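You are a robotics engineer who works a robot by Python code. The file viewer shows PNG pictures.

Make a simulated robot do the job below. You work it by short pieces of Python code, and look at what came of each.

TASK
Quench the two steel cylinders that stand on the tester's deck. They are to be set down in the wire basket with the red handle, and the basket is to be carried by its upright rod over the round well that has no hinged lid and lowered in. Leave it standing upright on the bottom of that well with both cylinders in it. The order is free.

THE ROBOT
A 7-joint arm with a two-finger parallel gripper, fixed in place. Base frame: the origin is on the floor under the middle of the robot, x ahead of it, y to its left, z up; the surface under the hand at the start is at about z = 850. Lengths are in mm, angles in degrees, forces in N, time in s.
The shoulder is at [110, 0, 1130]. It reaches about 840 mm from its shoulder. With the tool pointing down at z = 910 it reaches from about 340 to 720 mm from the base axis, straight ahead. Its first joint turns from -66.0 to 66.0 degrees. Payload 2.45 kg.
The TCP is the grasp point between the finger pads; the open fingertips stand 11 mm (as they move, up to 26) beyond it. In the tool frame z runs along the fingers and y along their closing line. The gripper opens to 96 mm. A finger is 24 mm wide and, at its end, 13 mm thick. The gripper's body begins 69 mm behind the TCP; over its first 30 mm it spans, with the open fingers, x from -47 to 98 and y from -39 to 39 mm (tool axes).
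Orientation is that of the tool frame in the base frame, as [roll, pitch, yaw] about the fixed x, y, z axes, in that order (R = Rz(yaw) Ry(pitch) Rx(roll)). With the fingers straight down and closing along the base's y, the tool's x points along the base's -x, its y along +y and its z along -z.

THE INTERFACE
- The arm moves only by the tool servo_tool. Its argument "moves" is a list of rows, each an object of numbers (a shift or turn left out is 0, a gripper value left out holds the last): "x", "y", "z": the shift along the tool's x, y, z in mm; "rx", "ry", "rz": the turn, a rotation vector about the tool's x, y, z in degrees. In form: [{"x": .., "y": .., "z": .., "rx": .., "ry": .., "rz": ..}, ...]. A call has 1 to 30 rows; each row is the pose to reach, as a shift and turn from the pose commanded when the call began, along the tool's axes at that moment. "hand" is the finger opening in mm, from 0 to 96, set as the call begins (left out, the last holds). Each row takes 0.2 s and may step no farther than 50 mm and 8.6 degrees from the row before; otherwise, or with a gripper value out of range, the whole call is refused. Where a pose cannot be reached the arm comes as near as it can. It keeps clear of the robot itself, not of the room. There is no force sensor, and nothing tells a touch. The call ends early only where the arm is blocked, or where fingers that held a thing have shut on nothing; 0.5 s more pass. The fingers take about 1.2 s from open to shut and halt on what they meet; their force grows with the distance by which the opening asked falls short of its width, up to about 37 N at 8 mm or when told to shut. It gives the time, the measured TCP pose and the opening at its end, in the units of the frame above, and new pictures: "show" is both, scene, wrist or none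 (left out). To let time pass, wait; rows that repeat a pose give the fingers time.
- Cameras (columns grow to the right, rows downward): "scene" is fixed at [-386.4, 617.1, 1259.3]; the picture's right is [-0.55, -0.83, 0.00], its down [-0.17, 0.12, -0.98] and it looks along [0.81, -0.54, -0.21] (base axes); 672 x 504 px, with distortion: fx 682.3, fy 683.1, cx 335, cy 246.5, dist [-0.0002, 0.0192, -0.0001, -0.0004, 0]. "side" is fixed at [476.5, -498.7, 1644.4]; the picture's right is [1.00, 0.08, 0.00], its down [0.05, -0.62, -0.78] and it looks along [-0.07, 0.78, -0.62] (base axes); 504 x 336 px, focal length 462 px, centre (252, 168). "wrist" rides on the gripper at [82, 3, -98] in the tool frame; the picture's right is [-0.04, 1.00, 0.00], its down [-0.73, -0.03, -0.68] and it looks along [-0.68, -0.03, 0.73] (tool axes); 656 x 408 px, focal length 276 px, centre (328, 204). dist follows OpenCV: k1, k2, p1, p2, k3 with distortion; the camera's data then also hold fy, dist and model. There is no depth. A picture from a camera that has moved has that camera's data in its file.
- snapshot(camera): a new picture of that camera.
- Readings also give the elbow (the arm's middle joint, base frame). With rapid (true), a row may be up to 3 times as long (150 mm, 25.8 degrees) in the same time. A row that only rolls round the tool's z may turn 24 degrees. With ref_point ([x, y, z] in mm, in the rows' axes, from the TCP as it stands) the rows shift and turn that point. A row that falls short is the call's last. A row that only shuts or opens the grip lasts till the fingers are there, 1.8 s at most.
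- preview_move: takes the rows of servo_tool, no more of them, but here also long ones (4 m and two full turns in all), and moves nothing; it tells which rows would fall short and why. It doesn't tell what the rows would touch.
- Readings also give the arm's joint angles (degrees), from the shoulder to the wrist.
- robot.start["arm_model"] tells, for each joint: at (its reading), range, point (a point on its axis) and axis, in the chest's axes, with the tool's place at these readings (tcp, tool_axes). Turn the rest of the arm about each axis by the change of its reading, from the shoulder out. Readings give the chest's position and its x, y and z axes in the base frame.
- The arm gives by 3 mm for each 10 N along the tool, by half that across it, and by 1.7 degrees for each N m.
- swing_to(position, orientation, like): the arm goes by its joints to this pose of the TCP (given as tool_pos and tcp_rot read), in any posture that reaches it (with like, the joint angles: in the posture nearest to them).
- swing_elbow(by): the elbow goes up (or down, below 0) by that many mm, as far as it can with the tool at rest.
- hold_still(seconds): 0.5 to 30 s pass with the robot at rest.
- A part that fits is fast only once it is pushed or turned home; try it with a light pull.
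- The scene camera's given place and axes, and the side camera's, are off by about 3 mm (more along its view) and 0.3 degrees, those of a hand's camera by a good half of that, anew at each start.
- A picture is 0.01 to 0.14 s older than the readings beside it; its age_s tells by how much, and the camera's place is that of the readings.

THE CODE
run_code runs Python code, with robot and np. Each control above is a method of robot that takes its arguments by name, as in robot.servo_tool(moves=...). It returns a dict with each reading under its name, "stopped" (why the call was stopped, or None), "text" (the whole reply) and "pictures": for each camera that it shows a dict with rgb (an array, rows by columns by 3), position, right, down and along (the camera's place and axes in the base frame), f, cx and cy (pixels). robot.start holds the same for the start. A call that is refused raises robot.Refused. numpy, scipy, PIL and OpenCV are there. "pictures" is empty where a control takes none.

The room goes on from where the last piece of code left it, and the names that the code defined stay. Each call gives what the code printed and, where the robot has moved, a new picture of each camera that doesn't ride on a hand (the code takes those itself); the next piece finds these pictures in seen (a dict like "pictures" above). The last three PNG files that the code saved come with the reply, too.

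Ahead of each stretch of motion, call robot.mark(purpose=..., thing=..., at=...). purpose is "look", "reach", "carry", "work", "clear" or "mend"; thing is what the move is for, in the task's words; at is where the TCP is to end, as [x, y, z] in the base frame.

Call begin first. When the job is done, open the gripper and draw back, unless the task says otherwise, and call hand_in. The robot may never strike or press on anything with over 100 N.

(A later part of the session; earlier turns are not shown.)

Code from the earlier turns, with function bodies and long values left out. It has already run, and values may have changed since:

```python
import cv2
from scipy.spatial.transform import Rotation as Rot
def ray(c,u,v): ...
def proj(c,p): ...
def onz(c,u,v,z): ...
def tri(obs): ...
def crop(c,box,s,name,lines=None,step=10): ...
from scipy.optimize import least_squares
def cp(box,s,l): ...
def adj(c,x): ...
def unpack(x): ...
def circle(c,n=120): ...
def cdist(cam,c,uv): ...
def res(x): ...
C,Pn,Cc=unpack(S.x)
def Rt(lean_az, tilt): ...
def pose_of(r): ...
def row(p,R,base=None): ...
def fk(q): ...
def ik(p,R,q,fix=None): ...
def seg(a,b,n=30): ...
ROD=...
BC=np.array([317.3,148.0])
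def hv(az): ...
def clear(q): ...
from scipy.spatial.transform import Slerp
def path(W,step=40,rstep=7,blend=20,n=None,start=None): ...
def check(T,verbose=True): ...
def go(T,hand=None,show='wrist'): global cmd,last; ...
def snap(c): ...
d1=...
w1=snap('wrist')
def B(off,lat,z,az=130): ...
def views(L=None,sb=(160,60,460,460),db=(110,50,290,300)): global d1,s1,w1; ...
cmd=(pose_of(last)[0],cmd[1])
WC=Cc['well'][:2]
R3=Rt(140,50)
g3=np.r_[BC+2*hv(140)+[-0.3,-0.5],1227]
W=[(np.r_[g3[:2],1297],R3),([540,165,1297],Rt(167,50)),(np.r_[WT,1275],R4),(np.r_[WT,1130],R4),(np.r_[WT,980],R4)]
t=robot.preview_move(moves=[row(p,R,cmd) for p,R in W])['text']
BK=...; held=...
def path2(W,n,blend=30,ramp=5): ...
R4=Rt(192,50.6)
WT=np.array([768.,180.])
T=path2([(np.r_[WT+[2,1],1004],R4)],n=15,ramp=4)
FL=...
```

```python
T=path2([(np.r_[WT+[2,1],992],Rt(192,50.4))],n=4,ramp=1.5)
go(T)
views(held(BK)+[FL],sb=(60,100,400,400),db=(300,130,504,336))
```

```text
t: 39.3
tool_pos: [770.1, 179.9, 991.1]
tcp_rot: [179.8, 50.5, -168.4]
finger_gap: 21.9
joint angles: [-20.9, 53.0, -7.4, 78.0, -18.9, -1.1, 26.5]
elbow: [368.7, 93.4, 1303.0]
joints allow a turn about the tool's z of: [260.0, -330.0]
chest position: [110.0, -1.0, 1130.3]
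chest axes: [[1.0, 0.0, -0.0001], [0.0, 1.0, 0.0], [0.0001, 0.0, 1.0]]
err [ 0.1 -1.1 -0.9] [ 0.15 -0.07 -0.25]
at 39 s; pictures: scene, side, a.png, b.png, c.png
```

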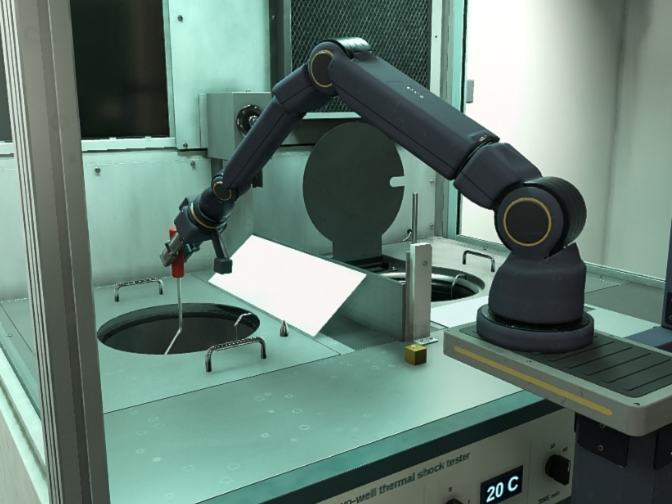

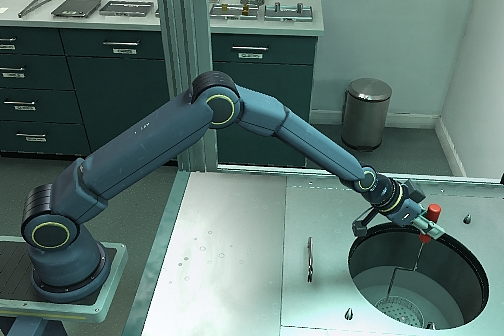

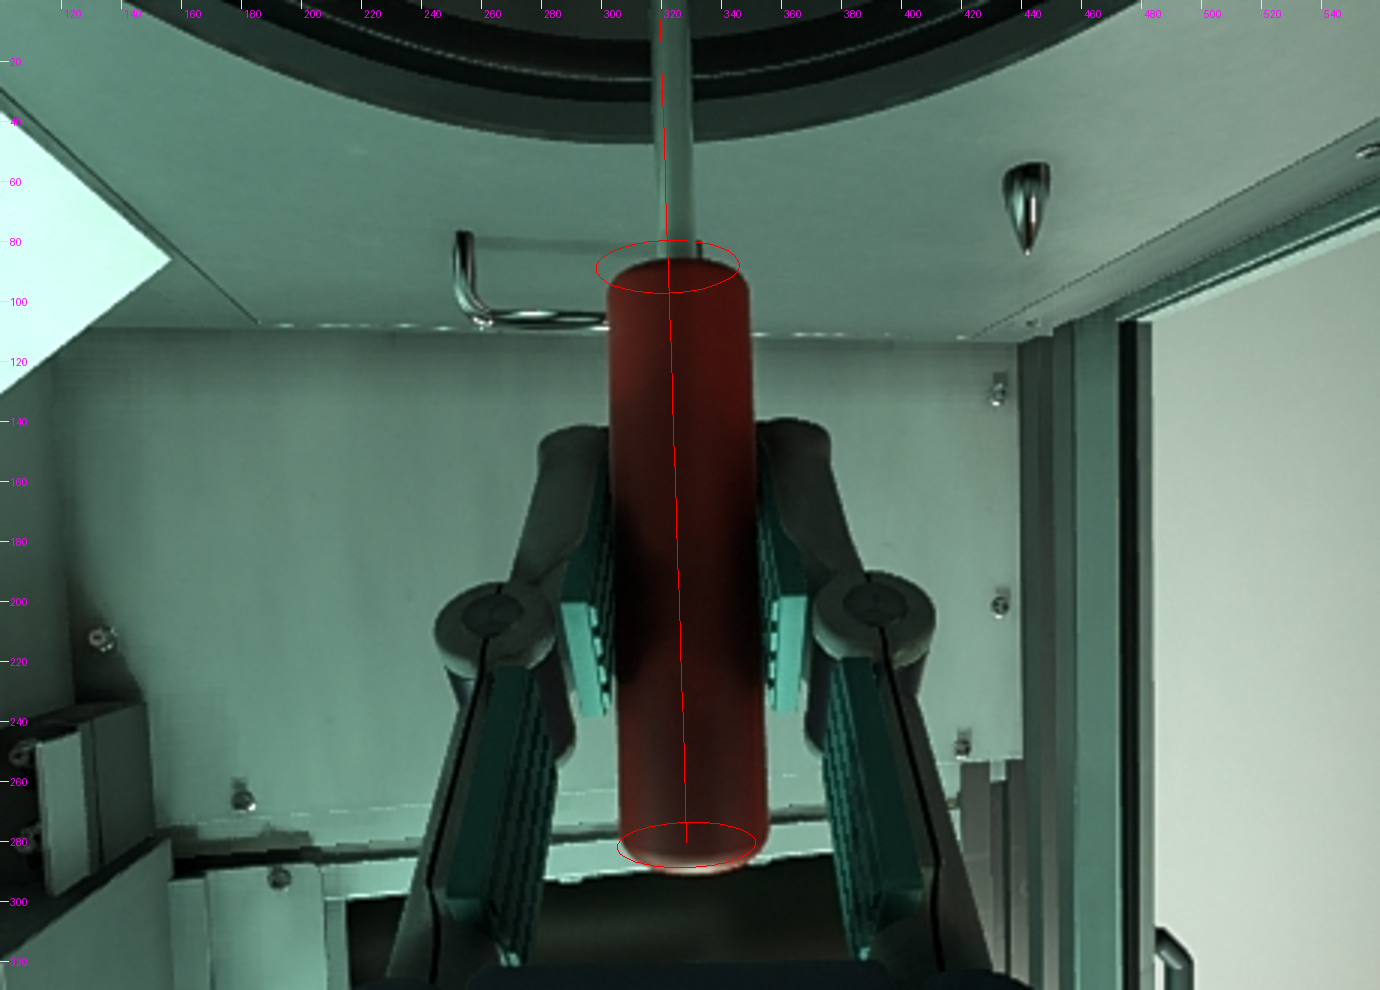

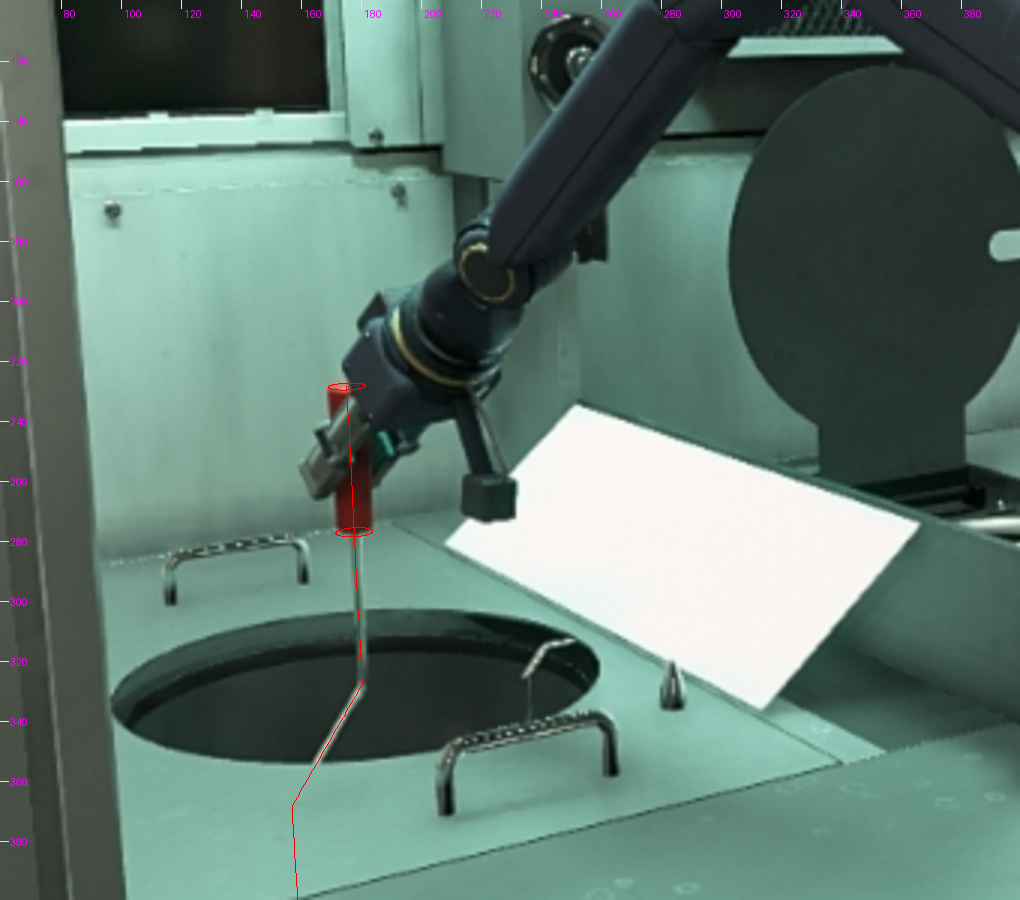

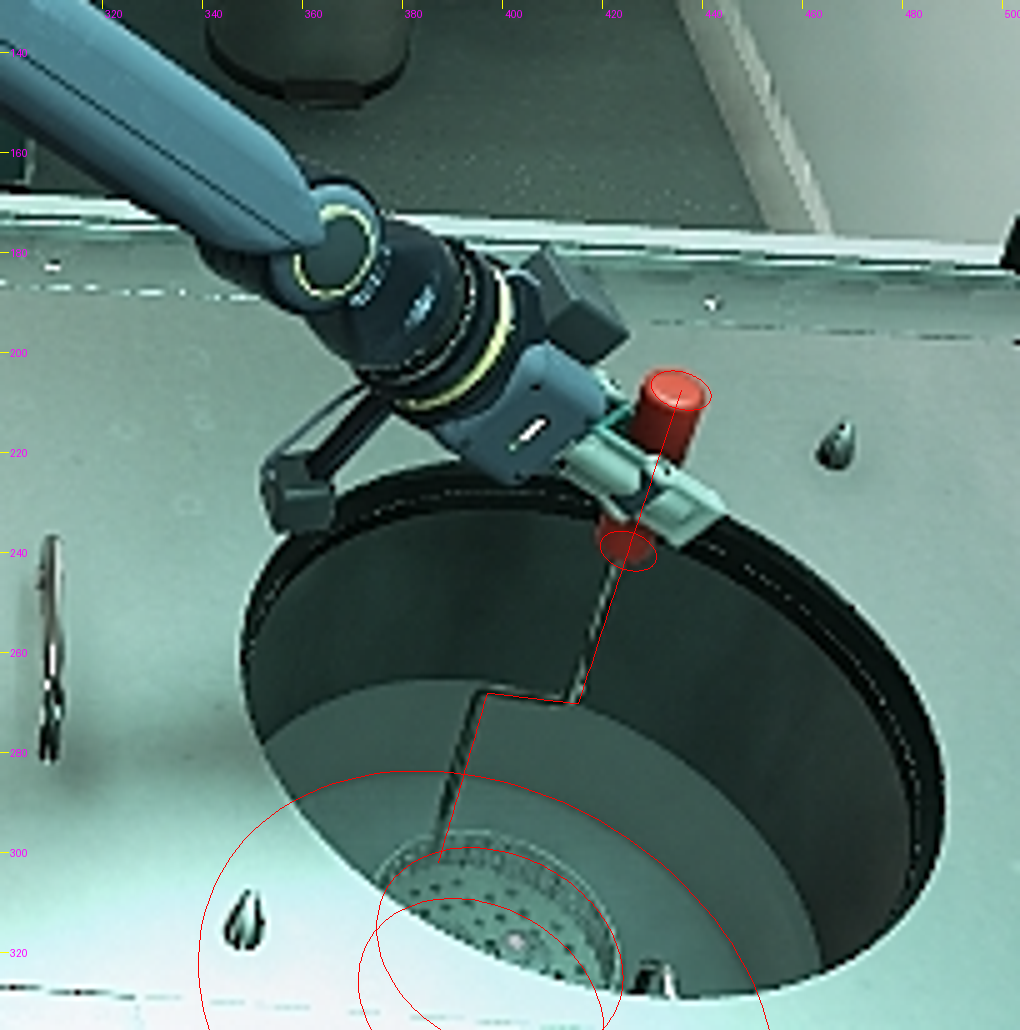

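```python
wA=w1;dA=d1
T=path2([(np.r_[WT+[2,1],987],Rt(192,50.4))],n=2,ramp=1)
go(T)
views(held(BK)+[FL],sb=(60,100,400,400),db=(300,130,504,336))
def shift(a,b,box,m=20):
    x0,y0,x1,y1=box;g=lambda c:cv2.resize(cv2.cvtColor(c['rgb'],cv2.COLOR_RGB2GRAY),None,fx=4,fy=4,interpolation=cv2.INTER_CUBIC)
    r=cv2.matchTemplate(g(b)[4*(y0-m):4*(y1+m),4*(x0-m):4*(x1+m)],g(a)[4*y0:4*y1,4*x0:4*x1],cv2.TM_CCOEFF_NORMED)
    _,v,_,l=cv2.minMaxLoc(r);return l[0]/4-m,l[1]/4-m,round(v,2)
print('pin',shift(wA,w1,(425,48,456,90)),'screw',shift(wA,w1,(180,280,205,305)),'grip',shift(wA,w1,(302,275,358,295),8),'basket',shift(dA,d1,(388,294,420,318),6))
print(wA['position'],w1['position'])
```

```text
t: 40.2
tool_pos: [770.1, 180.8, 985.7]
tcp_rot: [179.7, 50.6, -168.5]
finger_gap: 21.9
joint angles: [-21.3, 53.7, -8.0, 78.0, -18.6, -1.9, 26.7]
elbow: [369.7, 97.7, 1297.8]
joints allow a turn about the tool's z of: [320.0, -330.0]
chest position: [110.0, -1.0, 1130.3]
chest axes: [[1.0, 0.0, -0.0001], [0.0, 1.0, 0.0], [0.0001, 0.0, 1.0]]
err [ 0.1 -0.2 -1.3] [ 0.23 -0.16 -0.27]
pin (-0.5, 4.25, 0.93) screw (0.0, 2.75, 0.97) grip (0.25, 1.25, 0.82) basket (-0.5, 0.25, 0.79)
[644.2 158.8 992.2] [643.9 158.9 986.1]
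at 40 s; pictures: scene, side, a.png, b.png, c.png
```

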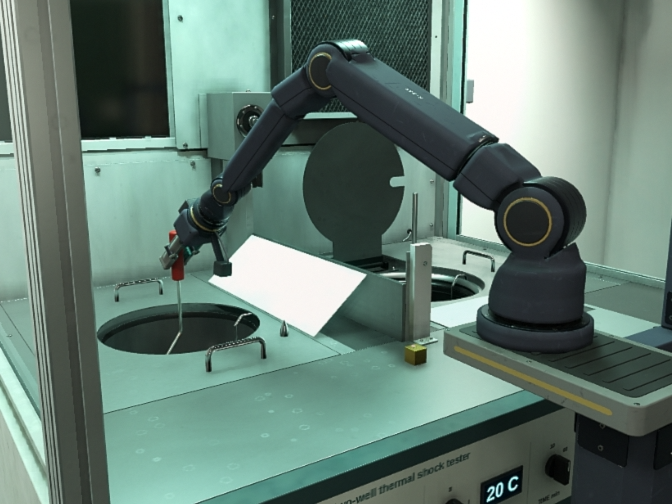

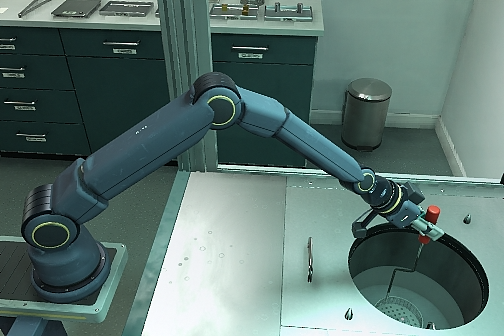

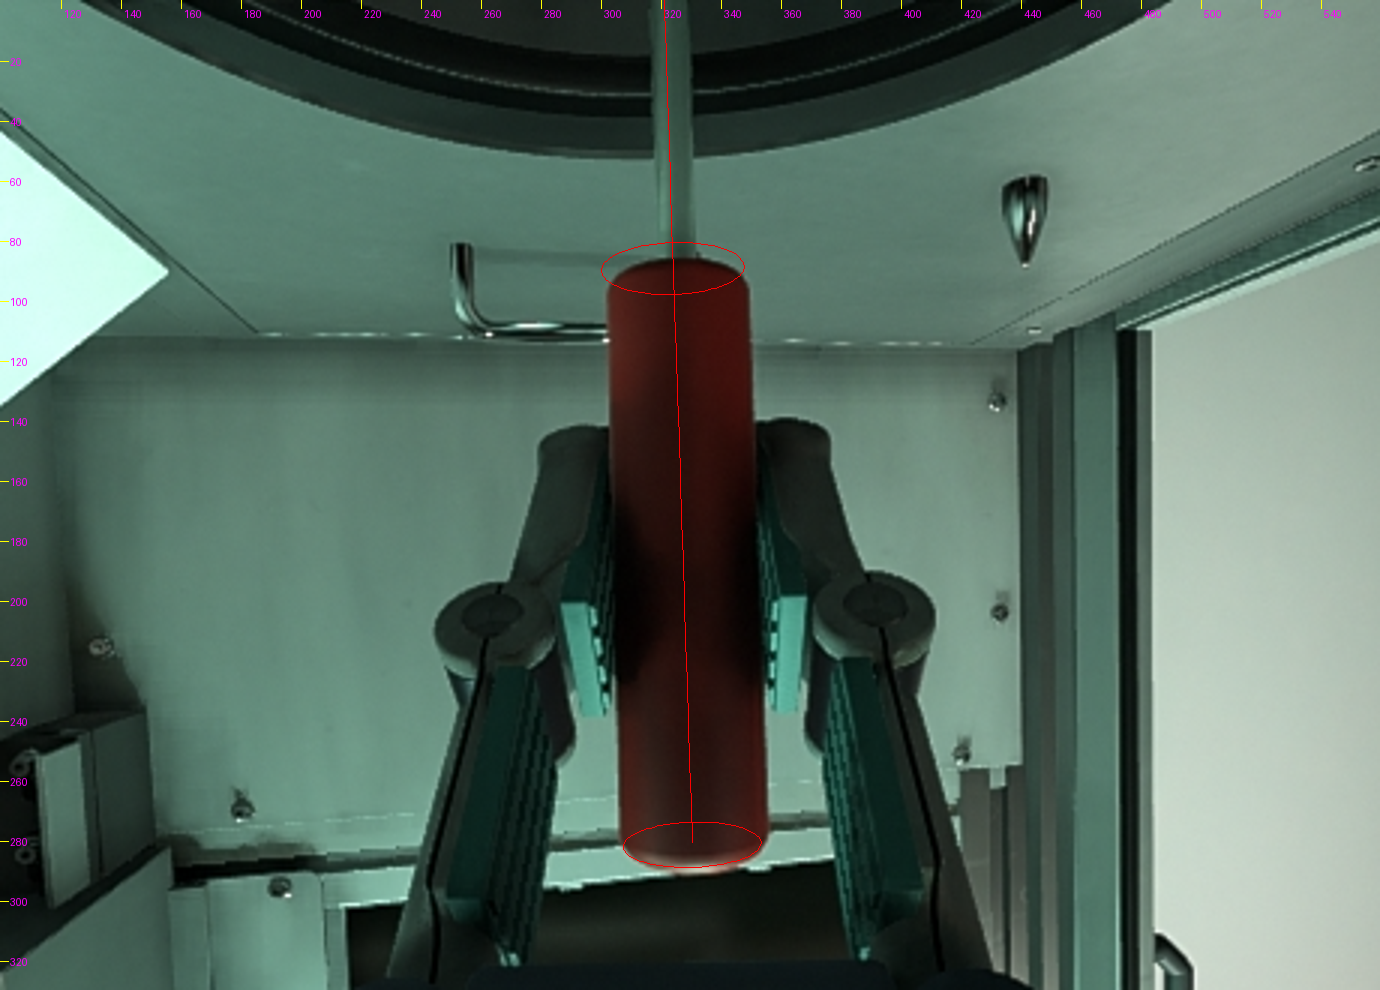

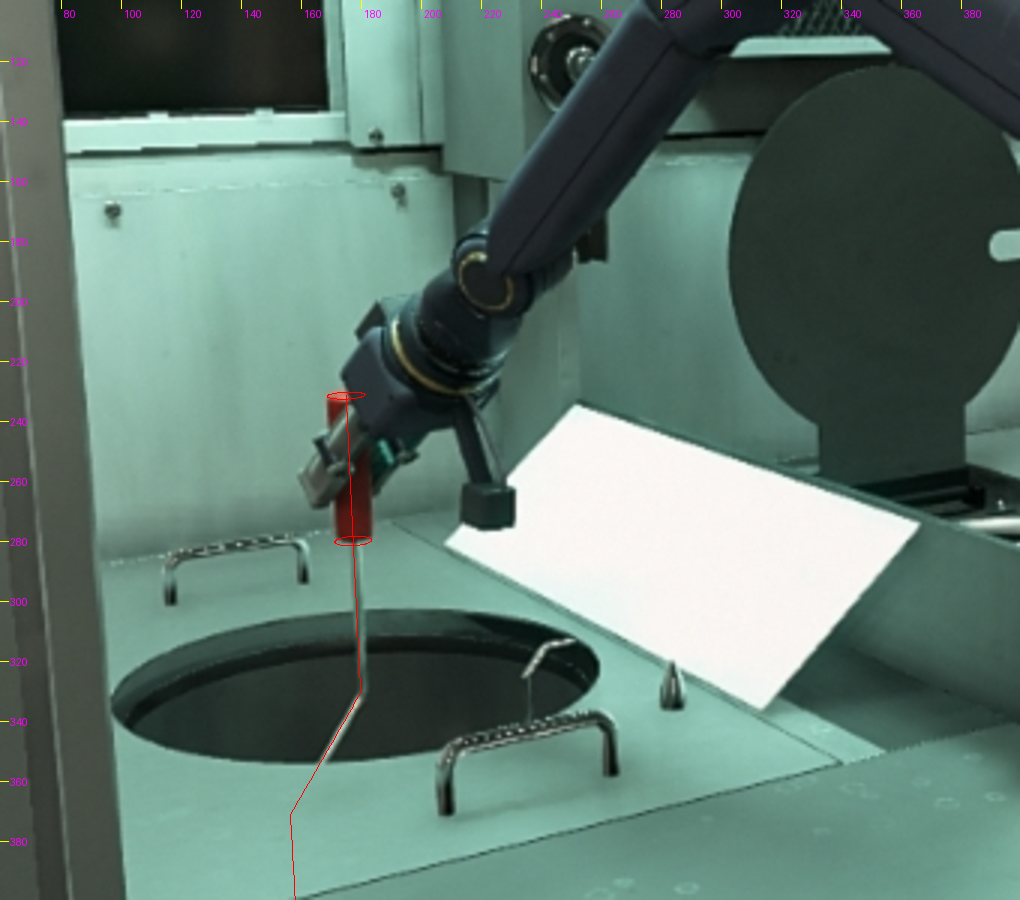

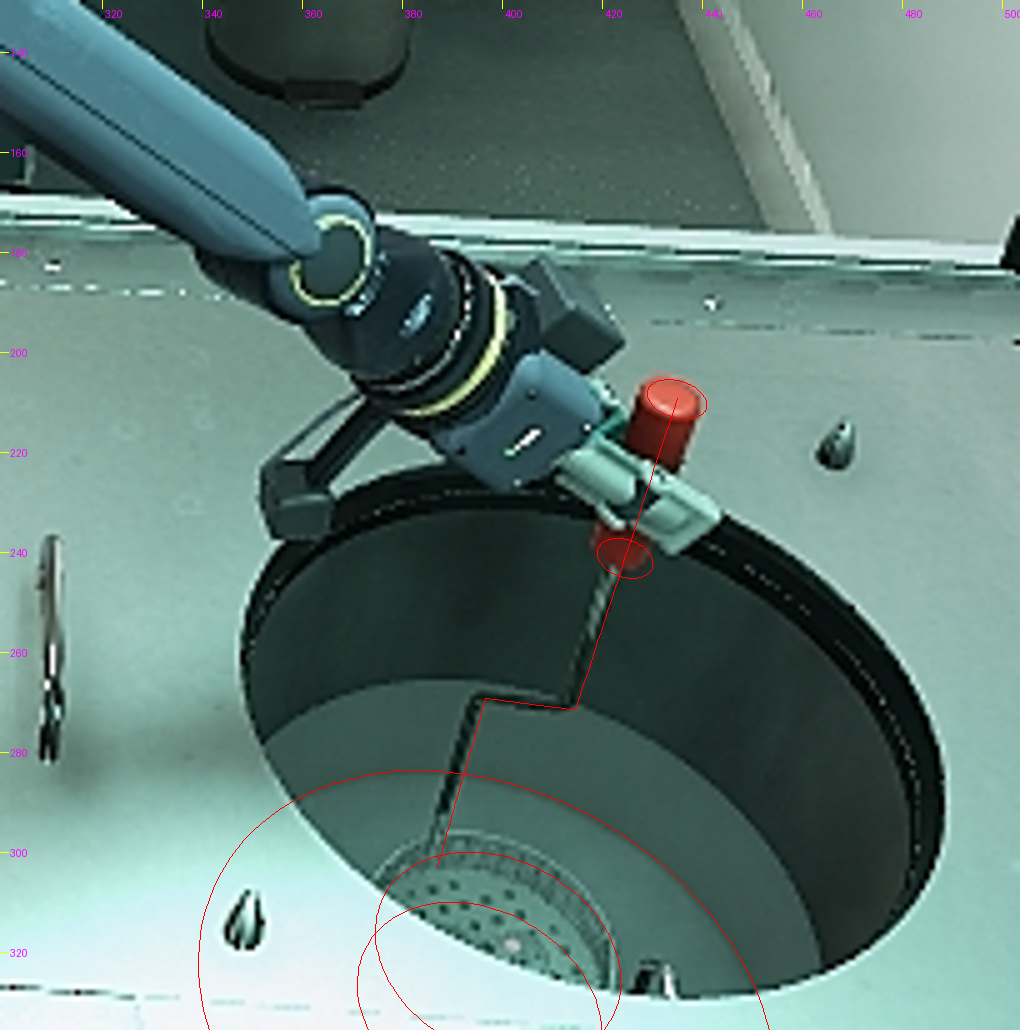

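```python
wA=w1;dA=d1
T=path2([(np.r_[WT+[2,1],980],Rt(192,50.2))],n=3,ramp=1)
go(T)
views(held(BK)+[FL],sb=(60,100,400,400),db=(300,130,504,336))
print('pin',shift(wA,w1,(425,52,456,94)),'screw',shift(wA,w1,(180,283,205,308)),'grip',shift(wA,w1,(302,80,352,100),8),'basket',shift(dA,d1,(388,294,420,318),6))
print(wA['position'],w1['position'])
```

```text
t: 41.2
tool_pos: [768.7, 180.2, 979.0]
tcp_rot: [179.9, 50.5, -168.3]
finger_gap: 21.9
joint angles: [-21.6, 54.4, -8.5, 78.2, -18.4, -2.6, 26.8]
elbow: [368.1, 97.3, 1294.9]
joints allow a turn about the tool's z of: [320.0, -330.0]
chest position: [110.0, -1.0, 1130.3]
chest axes: [[1.0, 0.0, -0.0001], [0.0, 1.0, 0.0], [0.0001, 0.0, 1.0]]
err [-1.3 -0.8 -1. ] [ 0.12 -0.28 -0.22]
pin (0.5, 6.75, 0.93) screw (0.5, 3.75, 0.97) grip (0.0, 0.0, 0.99) basket (0.5, 1.25, 0.7)
[643.9 158.9 986.1] [642.4 158.5 978.9]
at 41 s; pictures: scene, side, a.png, b.png, c.png
```

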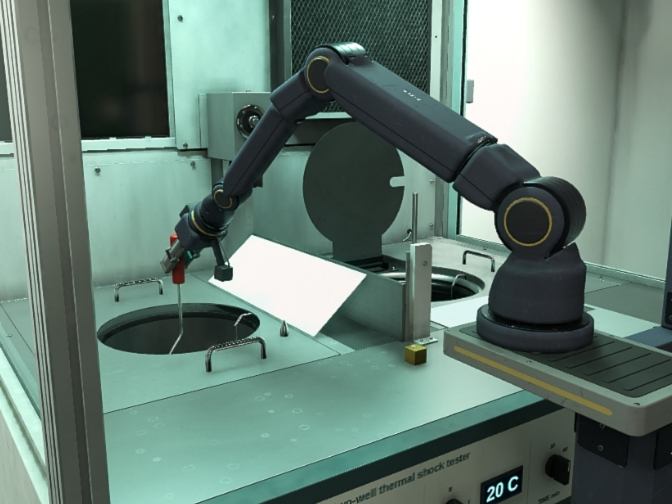

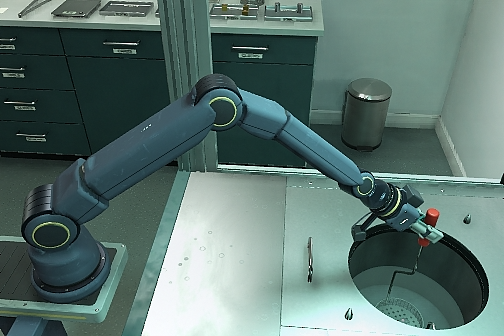

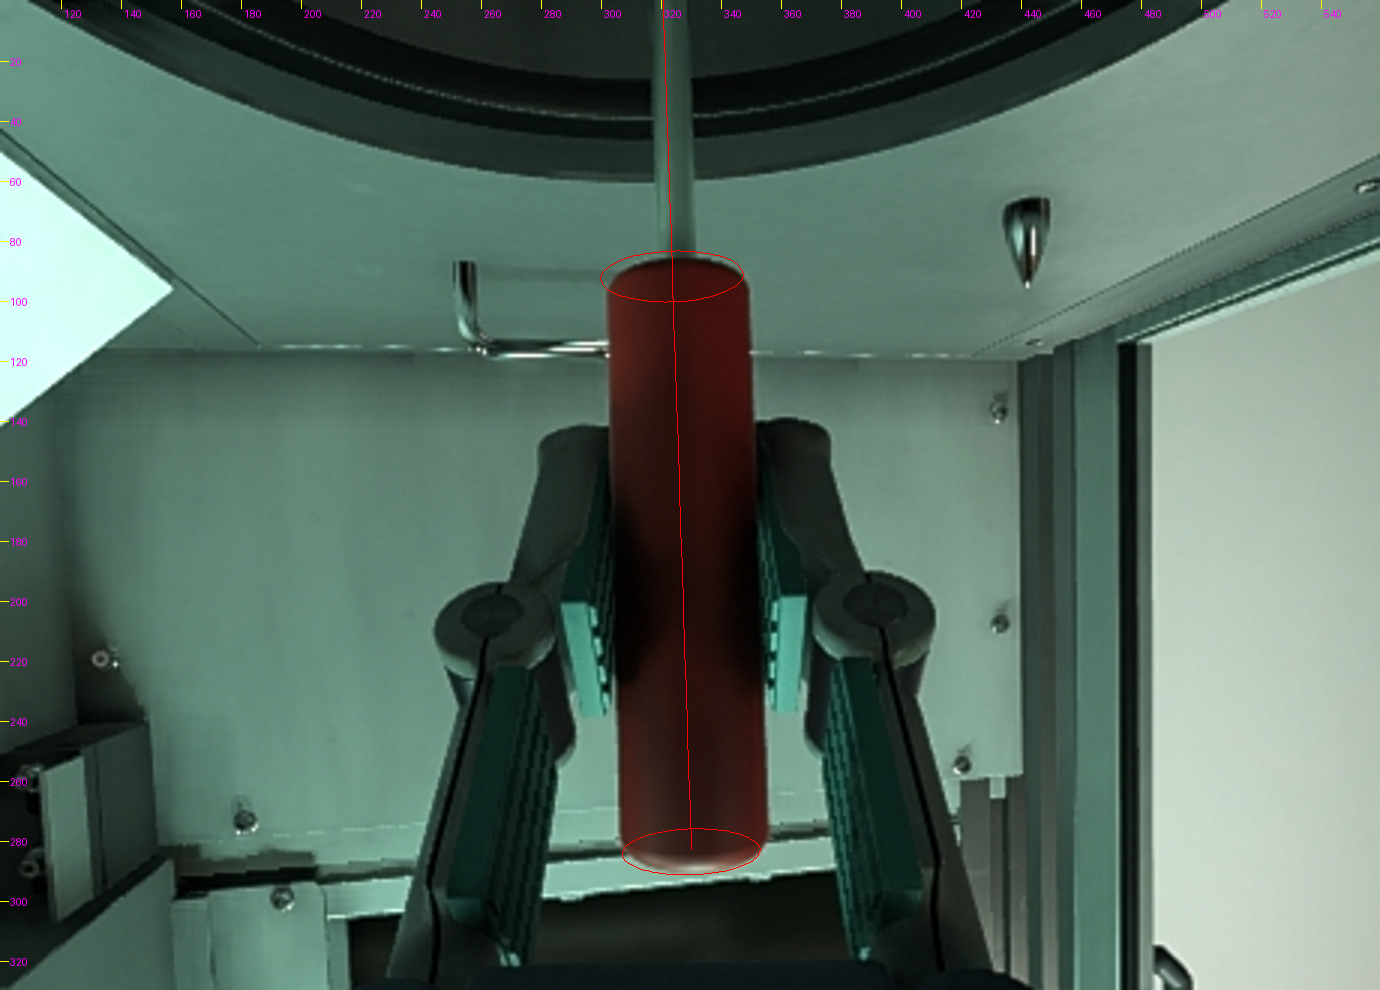

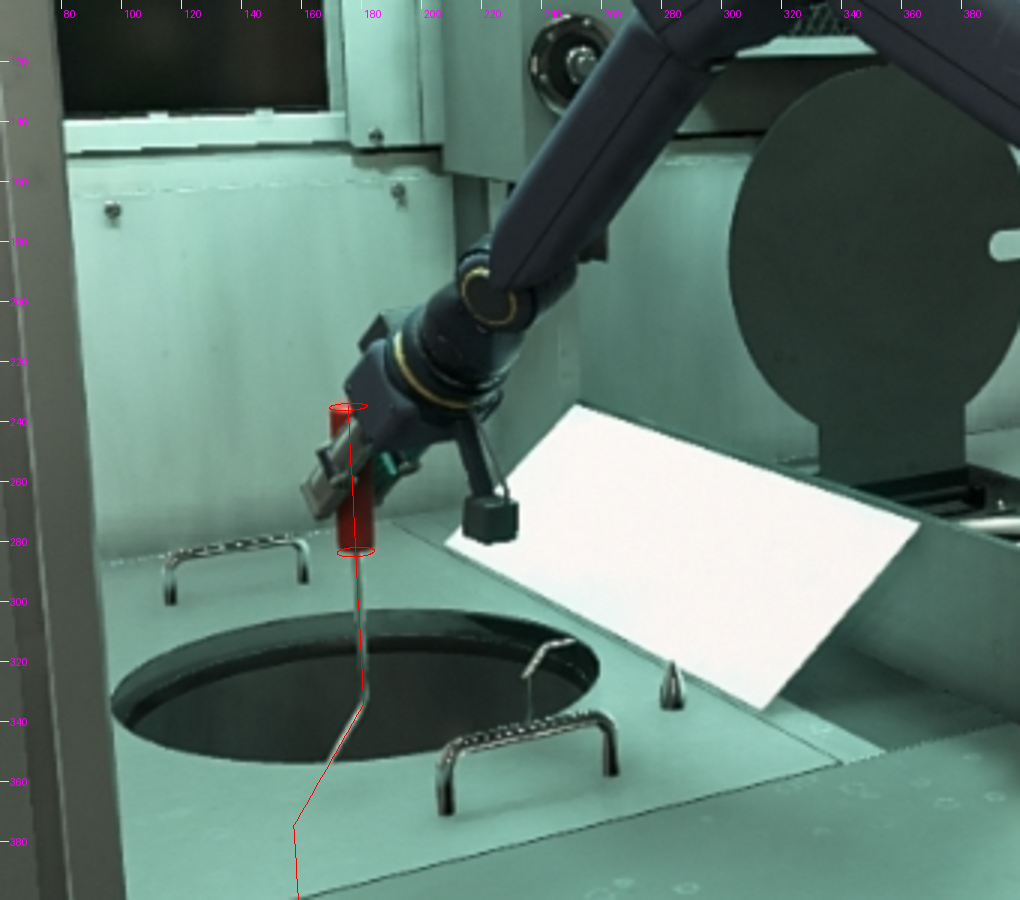

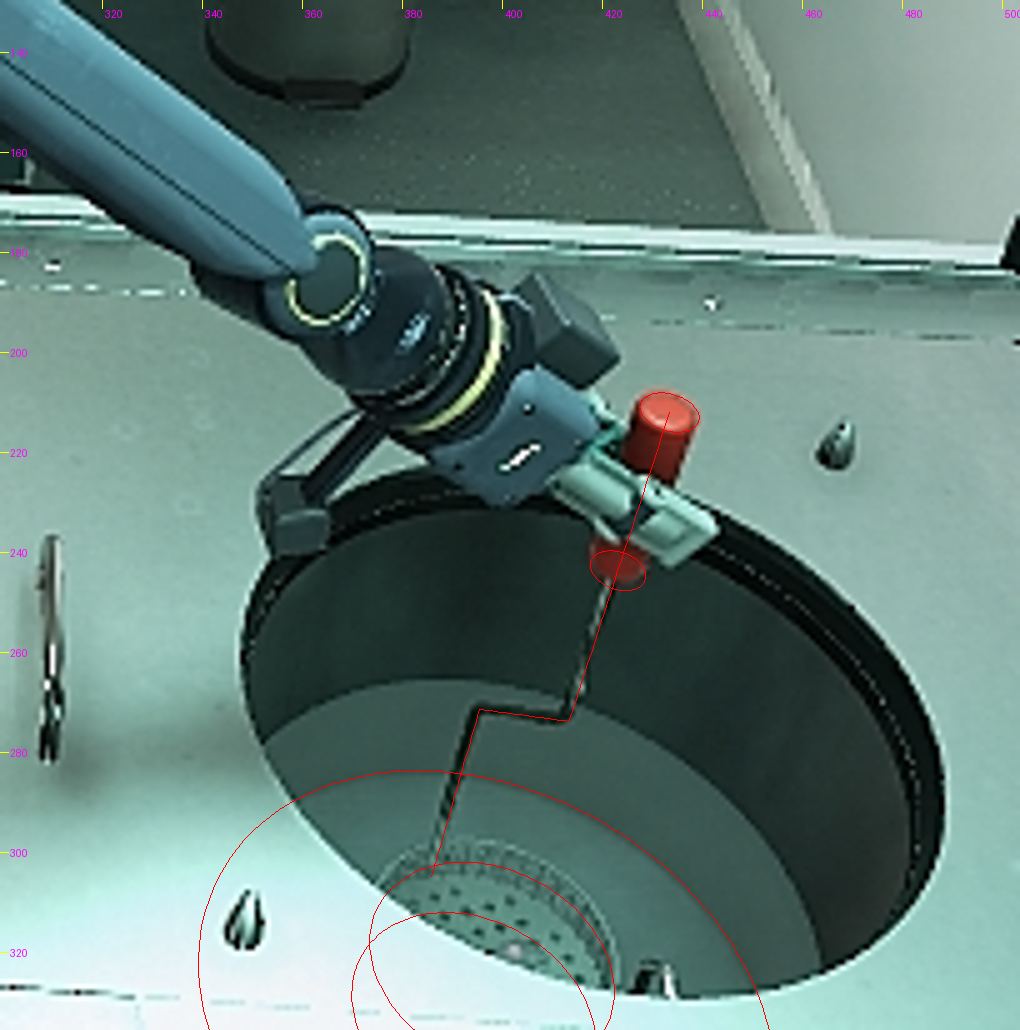

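```python
ZL=696.0
def onz_r(c,u,v,z,n):
    o,d=ray(c,u,v);p=o+d*(ZL-o[2])/d[2]
    h=d[:2]/n;d2=np.r_[h,-np.sqrt(1-h@h)]
    return p+d2*(z-ZL)/d2[2]
o1=cp((290,200),7,[(500,625),(660,594),(850,630),(1020,745),(1120,880)]);o2=cp((220,150),8,[(365,400),(480,468),(620,496),(730,485),(810,455)])
for n in (1.0,1.2,1.33,1.4,1.47):
    out=[]
    for cam,o in((C['sd'],o1),(C['wr'],o2)):
        s=least_squares(lambda z:[np.linalg.norm(onz_r(cam,*uv,z[0],n)[:2]-WC)-139.6 for uv in o],[600]);out+=[s.x[0].round(1),np.std(s.fun).round(2)]
    print(n,out)
def app(c,Pts,n):
    o=np.array(c['position']);out=[]
    for p in Pts:
        uv=proj(c,p)[0];s=least_squares(lambda w:onz_r(c,*w,p[2],n)[:2]-p[:2],uv);out.append(onz(c,*s.x,ZL))
    return np.array(out)
rim=held([circle(Cc['rim'],30)])[0];print(rim.mean(0))
crop(d1,(360,260,450,336),12,'a.png',[app(d1,rim,1.33)])
```

```text
1.0 [np.float64(620.0), np.float64(0.85), np.float64(622.4), np.float64(0.92)]
1.2 [np.float64(595.5), np.float64(0.74), np.float64(595.7), np.float64(1.16)]
1.33 [np.float64(580.5), np.float64(0.72), np.float64(579.7), np.float64(1.24)]
1.4 [np.float64(572.6), np.float64(0.72), np.float64(571.4), np.float64(1.26)]
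1.47 [np.float64(564.9), np.float64(0.71), np.float64(563.1), np.float64(1.29)]
[775.09 182.7  654.06]
at 41 s; pictures: a.png
```

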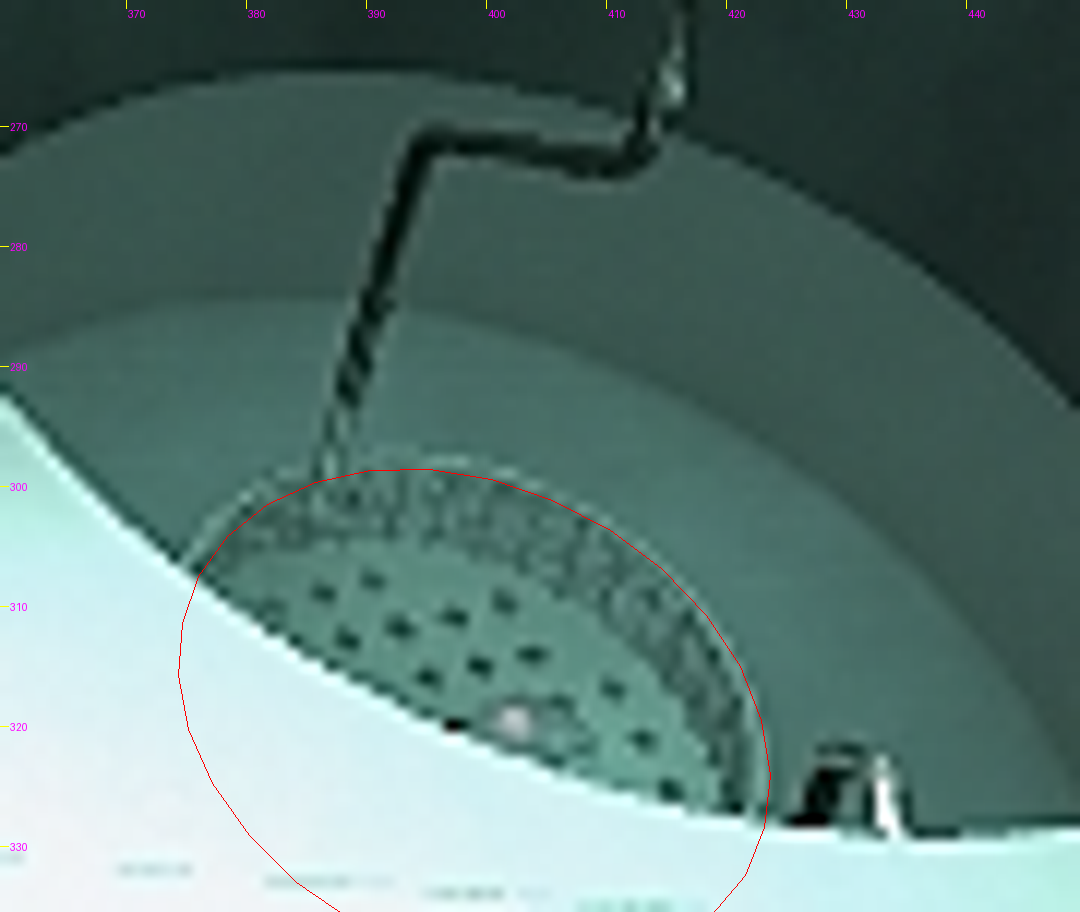

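```python
wA=w1;dA=d1
robot.mark(purpose='carry',thing='wire basket onto the bottom of the well without a lid',at=[770,181,953])
R5=Rt(192,50.0)
T=[(np.r_[WT+[2,1],z],R5) for z in (977,971,965,960,957,954.5,953)]
go(T)
views(held(BK[2:]),sb=(60,100,400,400),db=(300,130,504,336))
print('grip',shift(wA,w1,(302,80,352,100),8),'basket',shift(dA,d1,(388,296,420,318),8))
print(wA['position'],w1['position'])
```

```text
t: 43.0
tool_pos: [768.3, 181.2, 952.5]
tcp_rot: [179.9, 49.9, -168.4]
finger_gap: 21.9
joint angles: [-22.4, 57.7, -9.8, 77.3, -17.4, -4.4, 27.1]
elbow: [377.2, 105.7, 1277.9]
joints allow a turn about the tool's z of: [310.0, -320.0]
chest position: [110.0, -1.0, 1130.3]
chest axes: [[1.0, 0.0, -0.0001], [0.0, 1.0, 0.0], [0.0001, 0.0, 1.0]]
err [-1.7  0.2 -0.5] [ 0.04  0.11 -0.32]
grip (0.0, 0.0, 0.73) basket (4.75, 2.75, 0.44)
[642.4 158.5 978.9] [642.7 159.9 952.3]
at 43 s; pictures: scene, side, a.png, b.png, c.png
```

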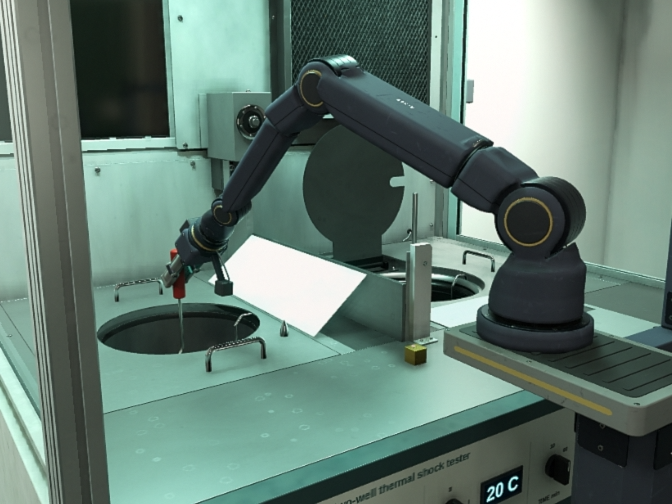

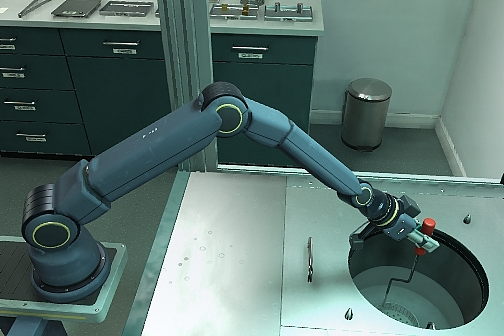

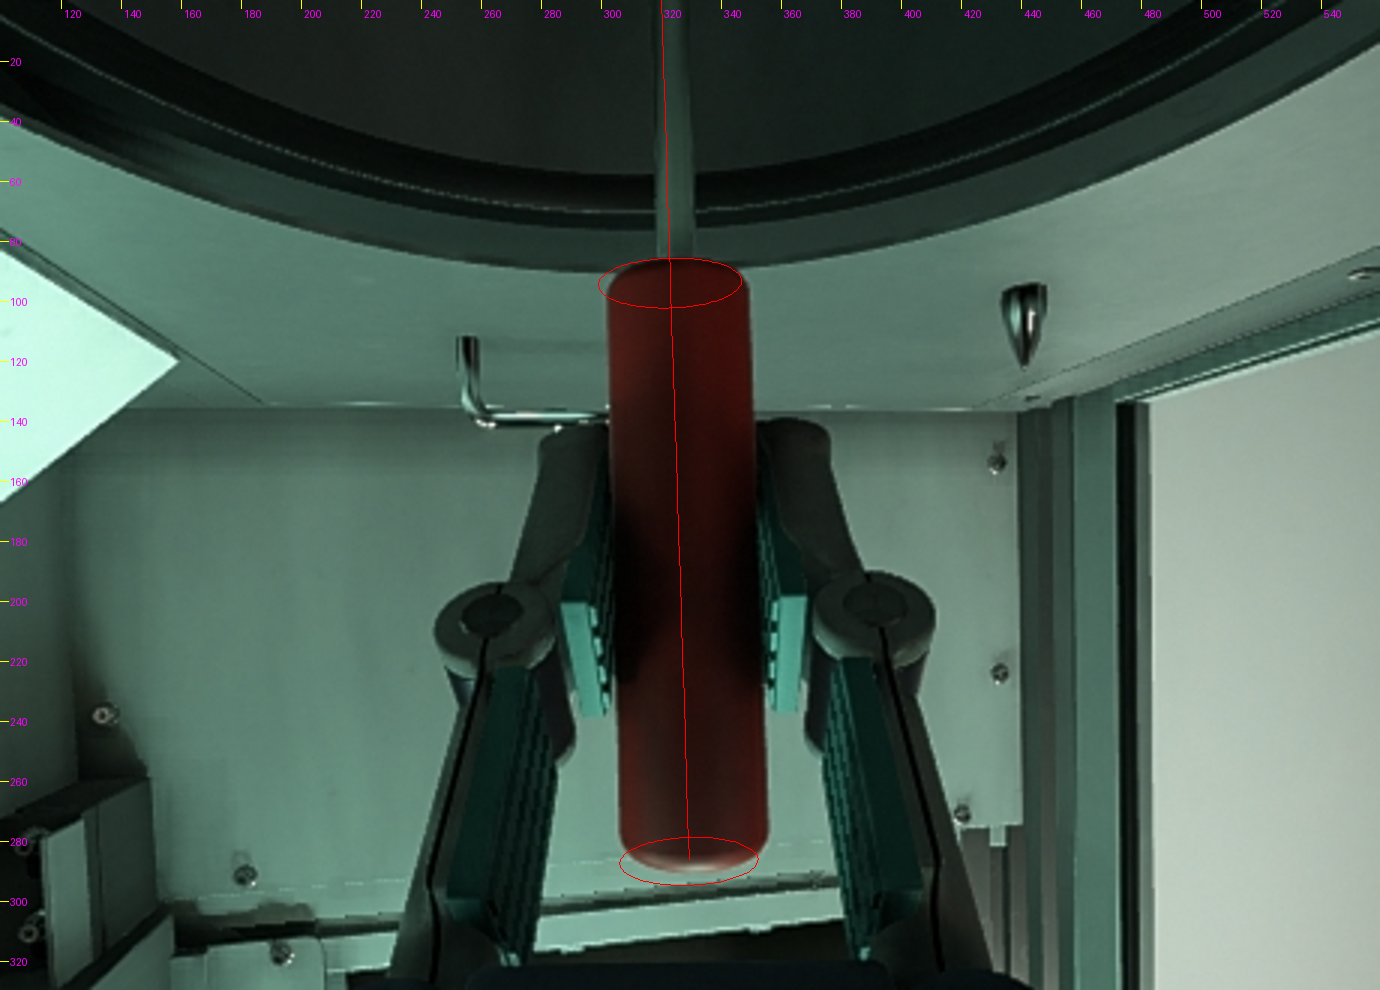

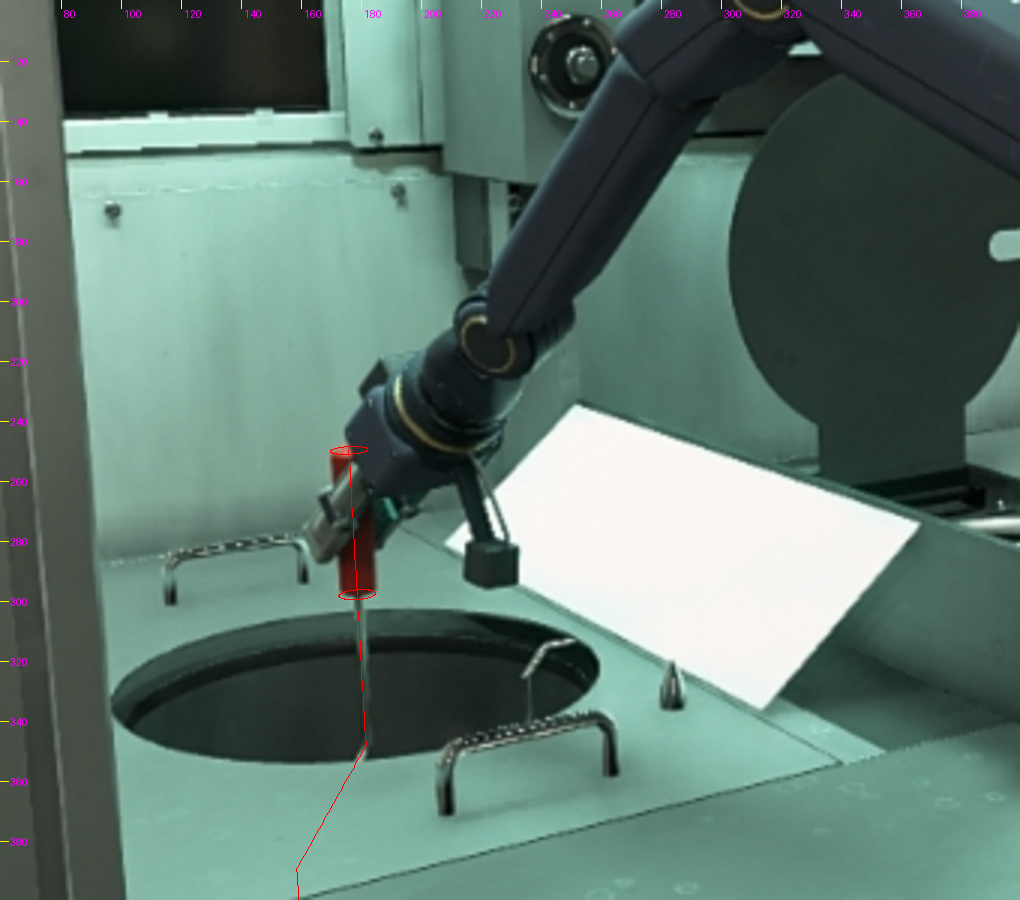

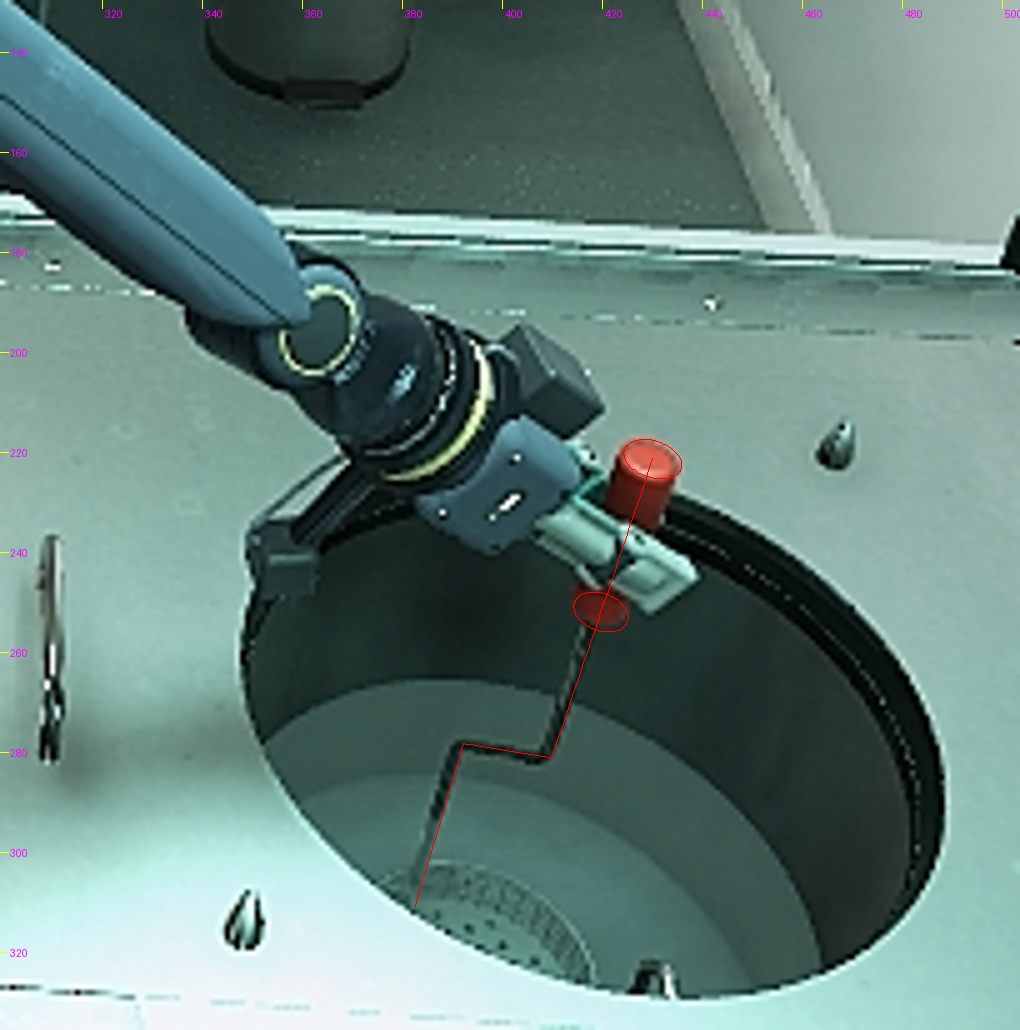

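```python
wA=w1;dA=d1
T=[(np.r_[WT+[2,1],z],R5) for z in (950.5,948,946)]
go(T)
views(held(BK[2:]),sb=(60,100,400,400),db=(300,130,504,336))
print('pin',shift(wA,w1,(425,88,456,126)),'grip',shift(wA,w1,(302,275,358,295),8),'basket',shift(dA,d1,(388,300,416,314),6),'rod',shift(dA,d1,(386,273,414,286),6))
print(wA['position'],w1['position'])
```

```text
t: 44.0
tool_pos: [768.2, 180.1, 944.8]
tcp_rot: [179.9, 50.1, -168.3]
finger_gap: 21.9
joint angles: [-22.6, 58.6, -10.3, 77.1, -17.0, -5.3, 27.2]
elbow: [380.5, 107.9, 1275.2]
joints allow a turn about the tool's z of: [310.0, -320.0]
chest position: [110.0, -1.0, 1130.3]
chest axes: [[1.0, 0.0, -0.0001], [0.0, 1.0, 0.0], [0.0001, 0.0, 1.0]]
err [-1.8 -0.9 -1.2] [ 0.08 -0.08 -0.22]
pin (1.5, 3.75, 0.95) grip (0.0, 0.25, 0.98) basket (1.25, 1.0, 0.73) rod (0.25, 1.75, 0.89)
[642.7 159.9 952.3] [642.9 159.  946.8]
at 44 s; pictures: scene, side, a.png, b.png, c.png
```

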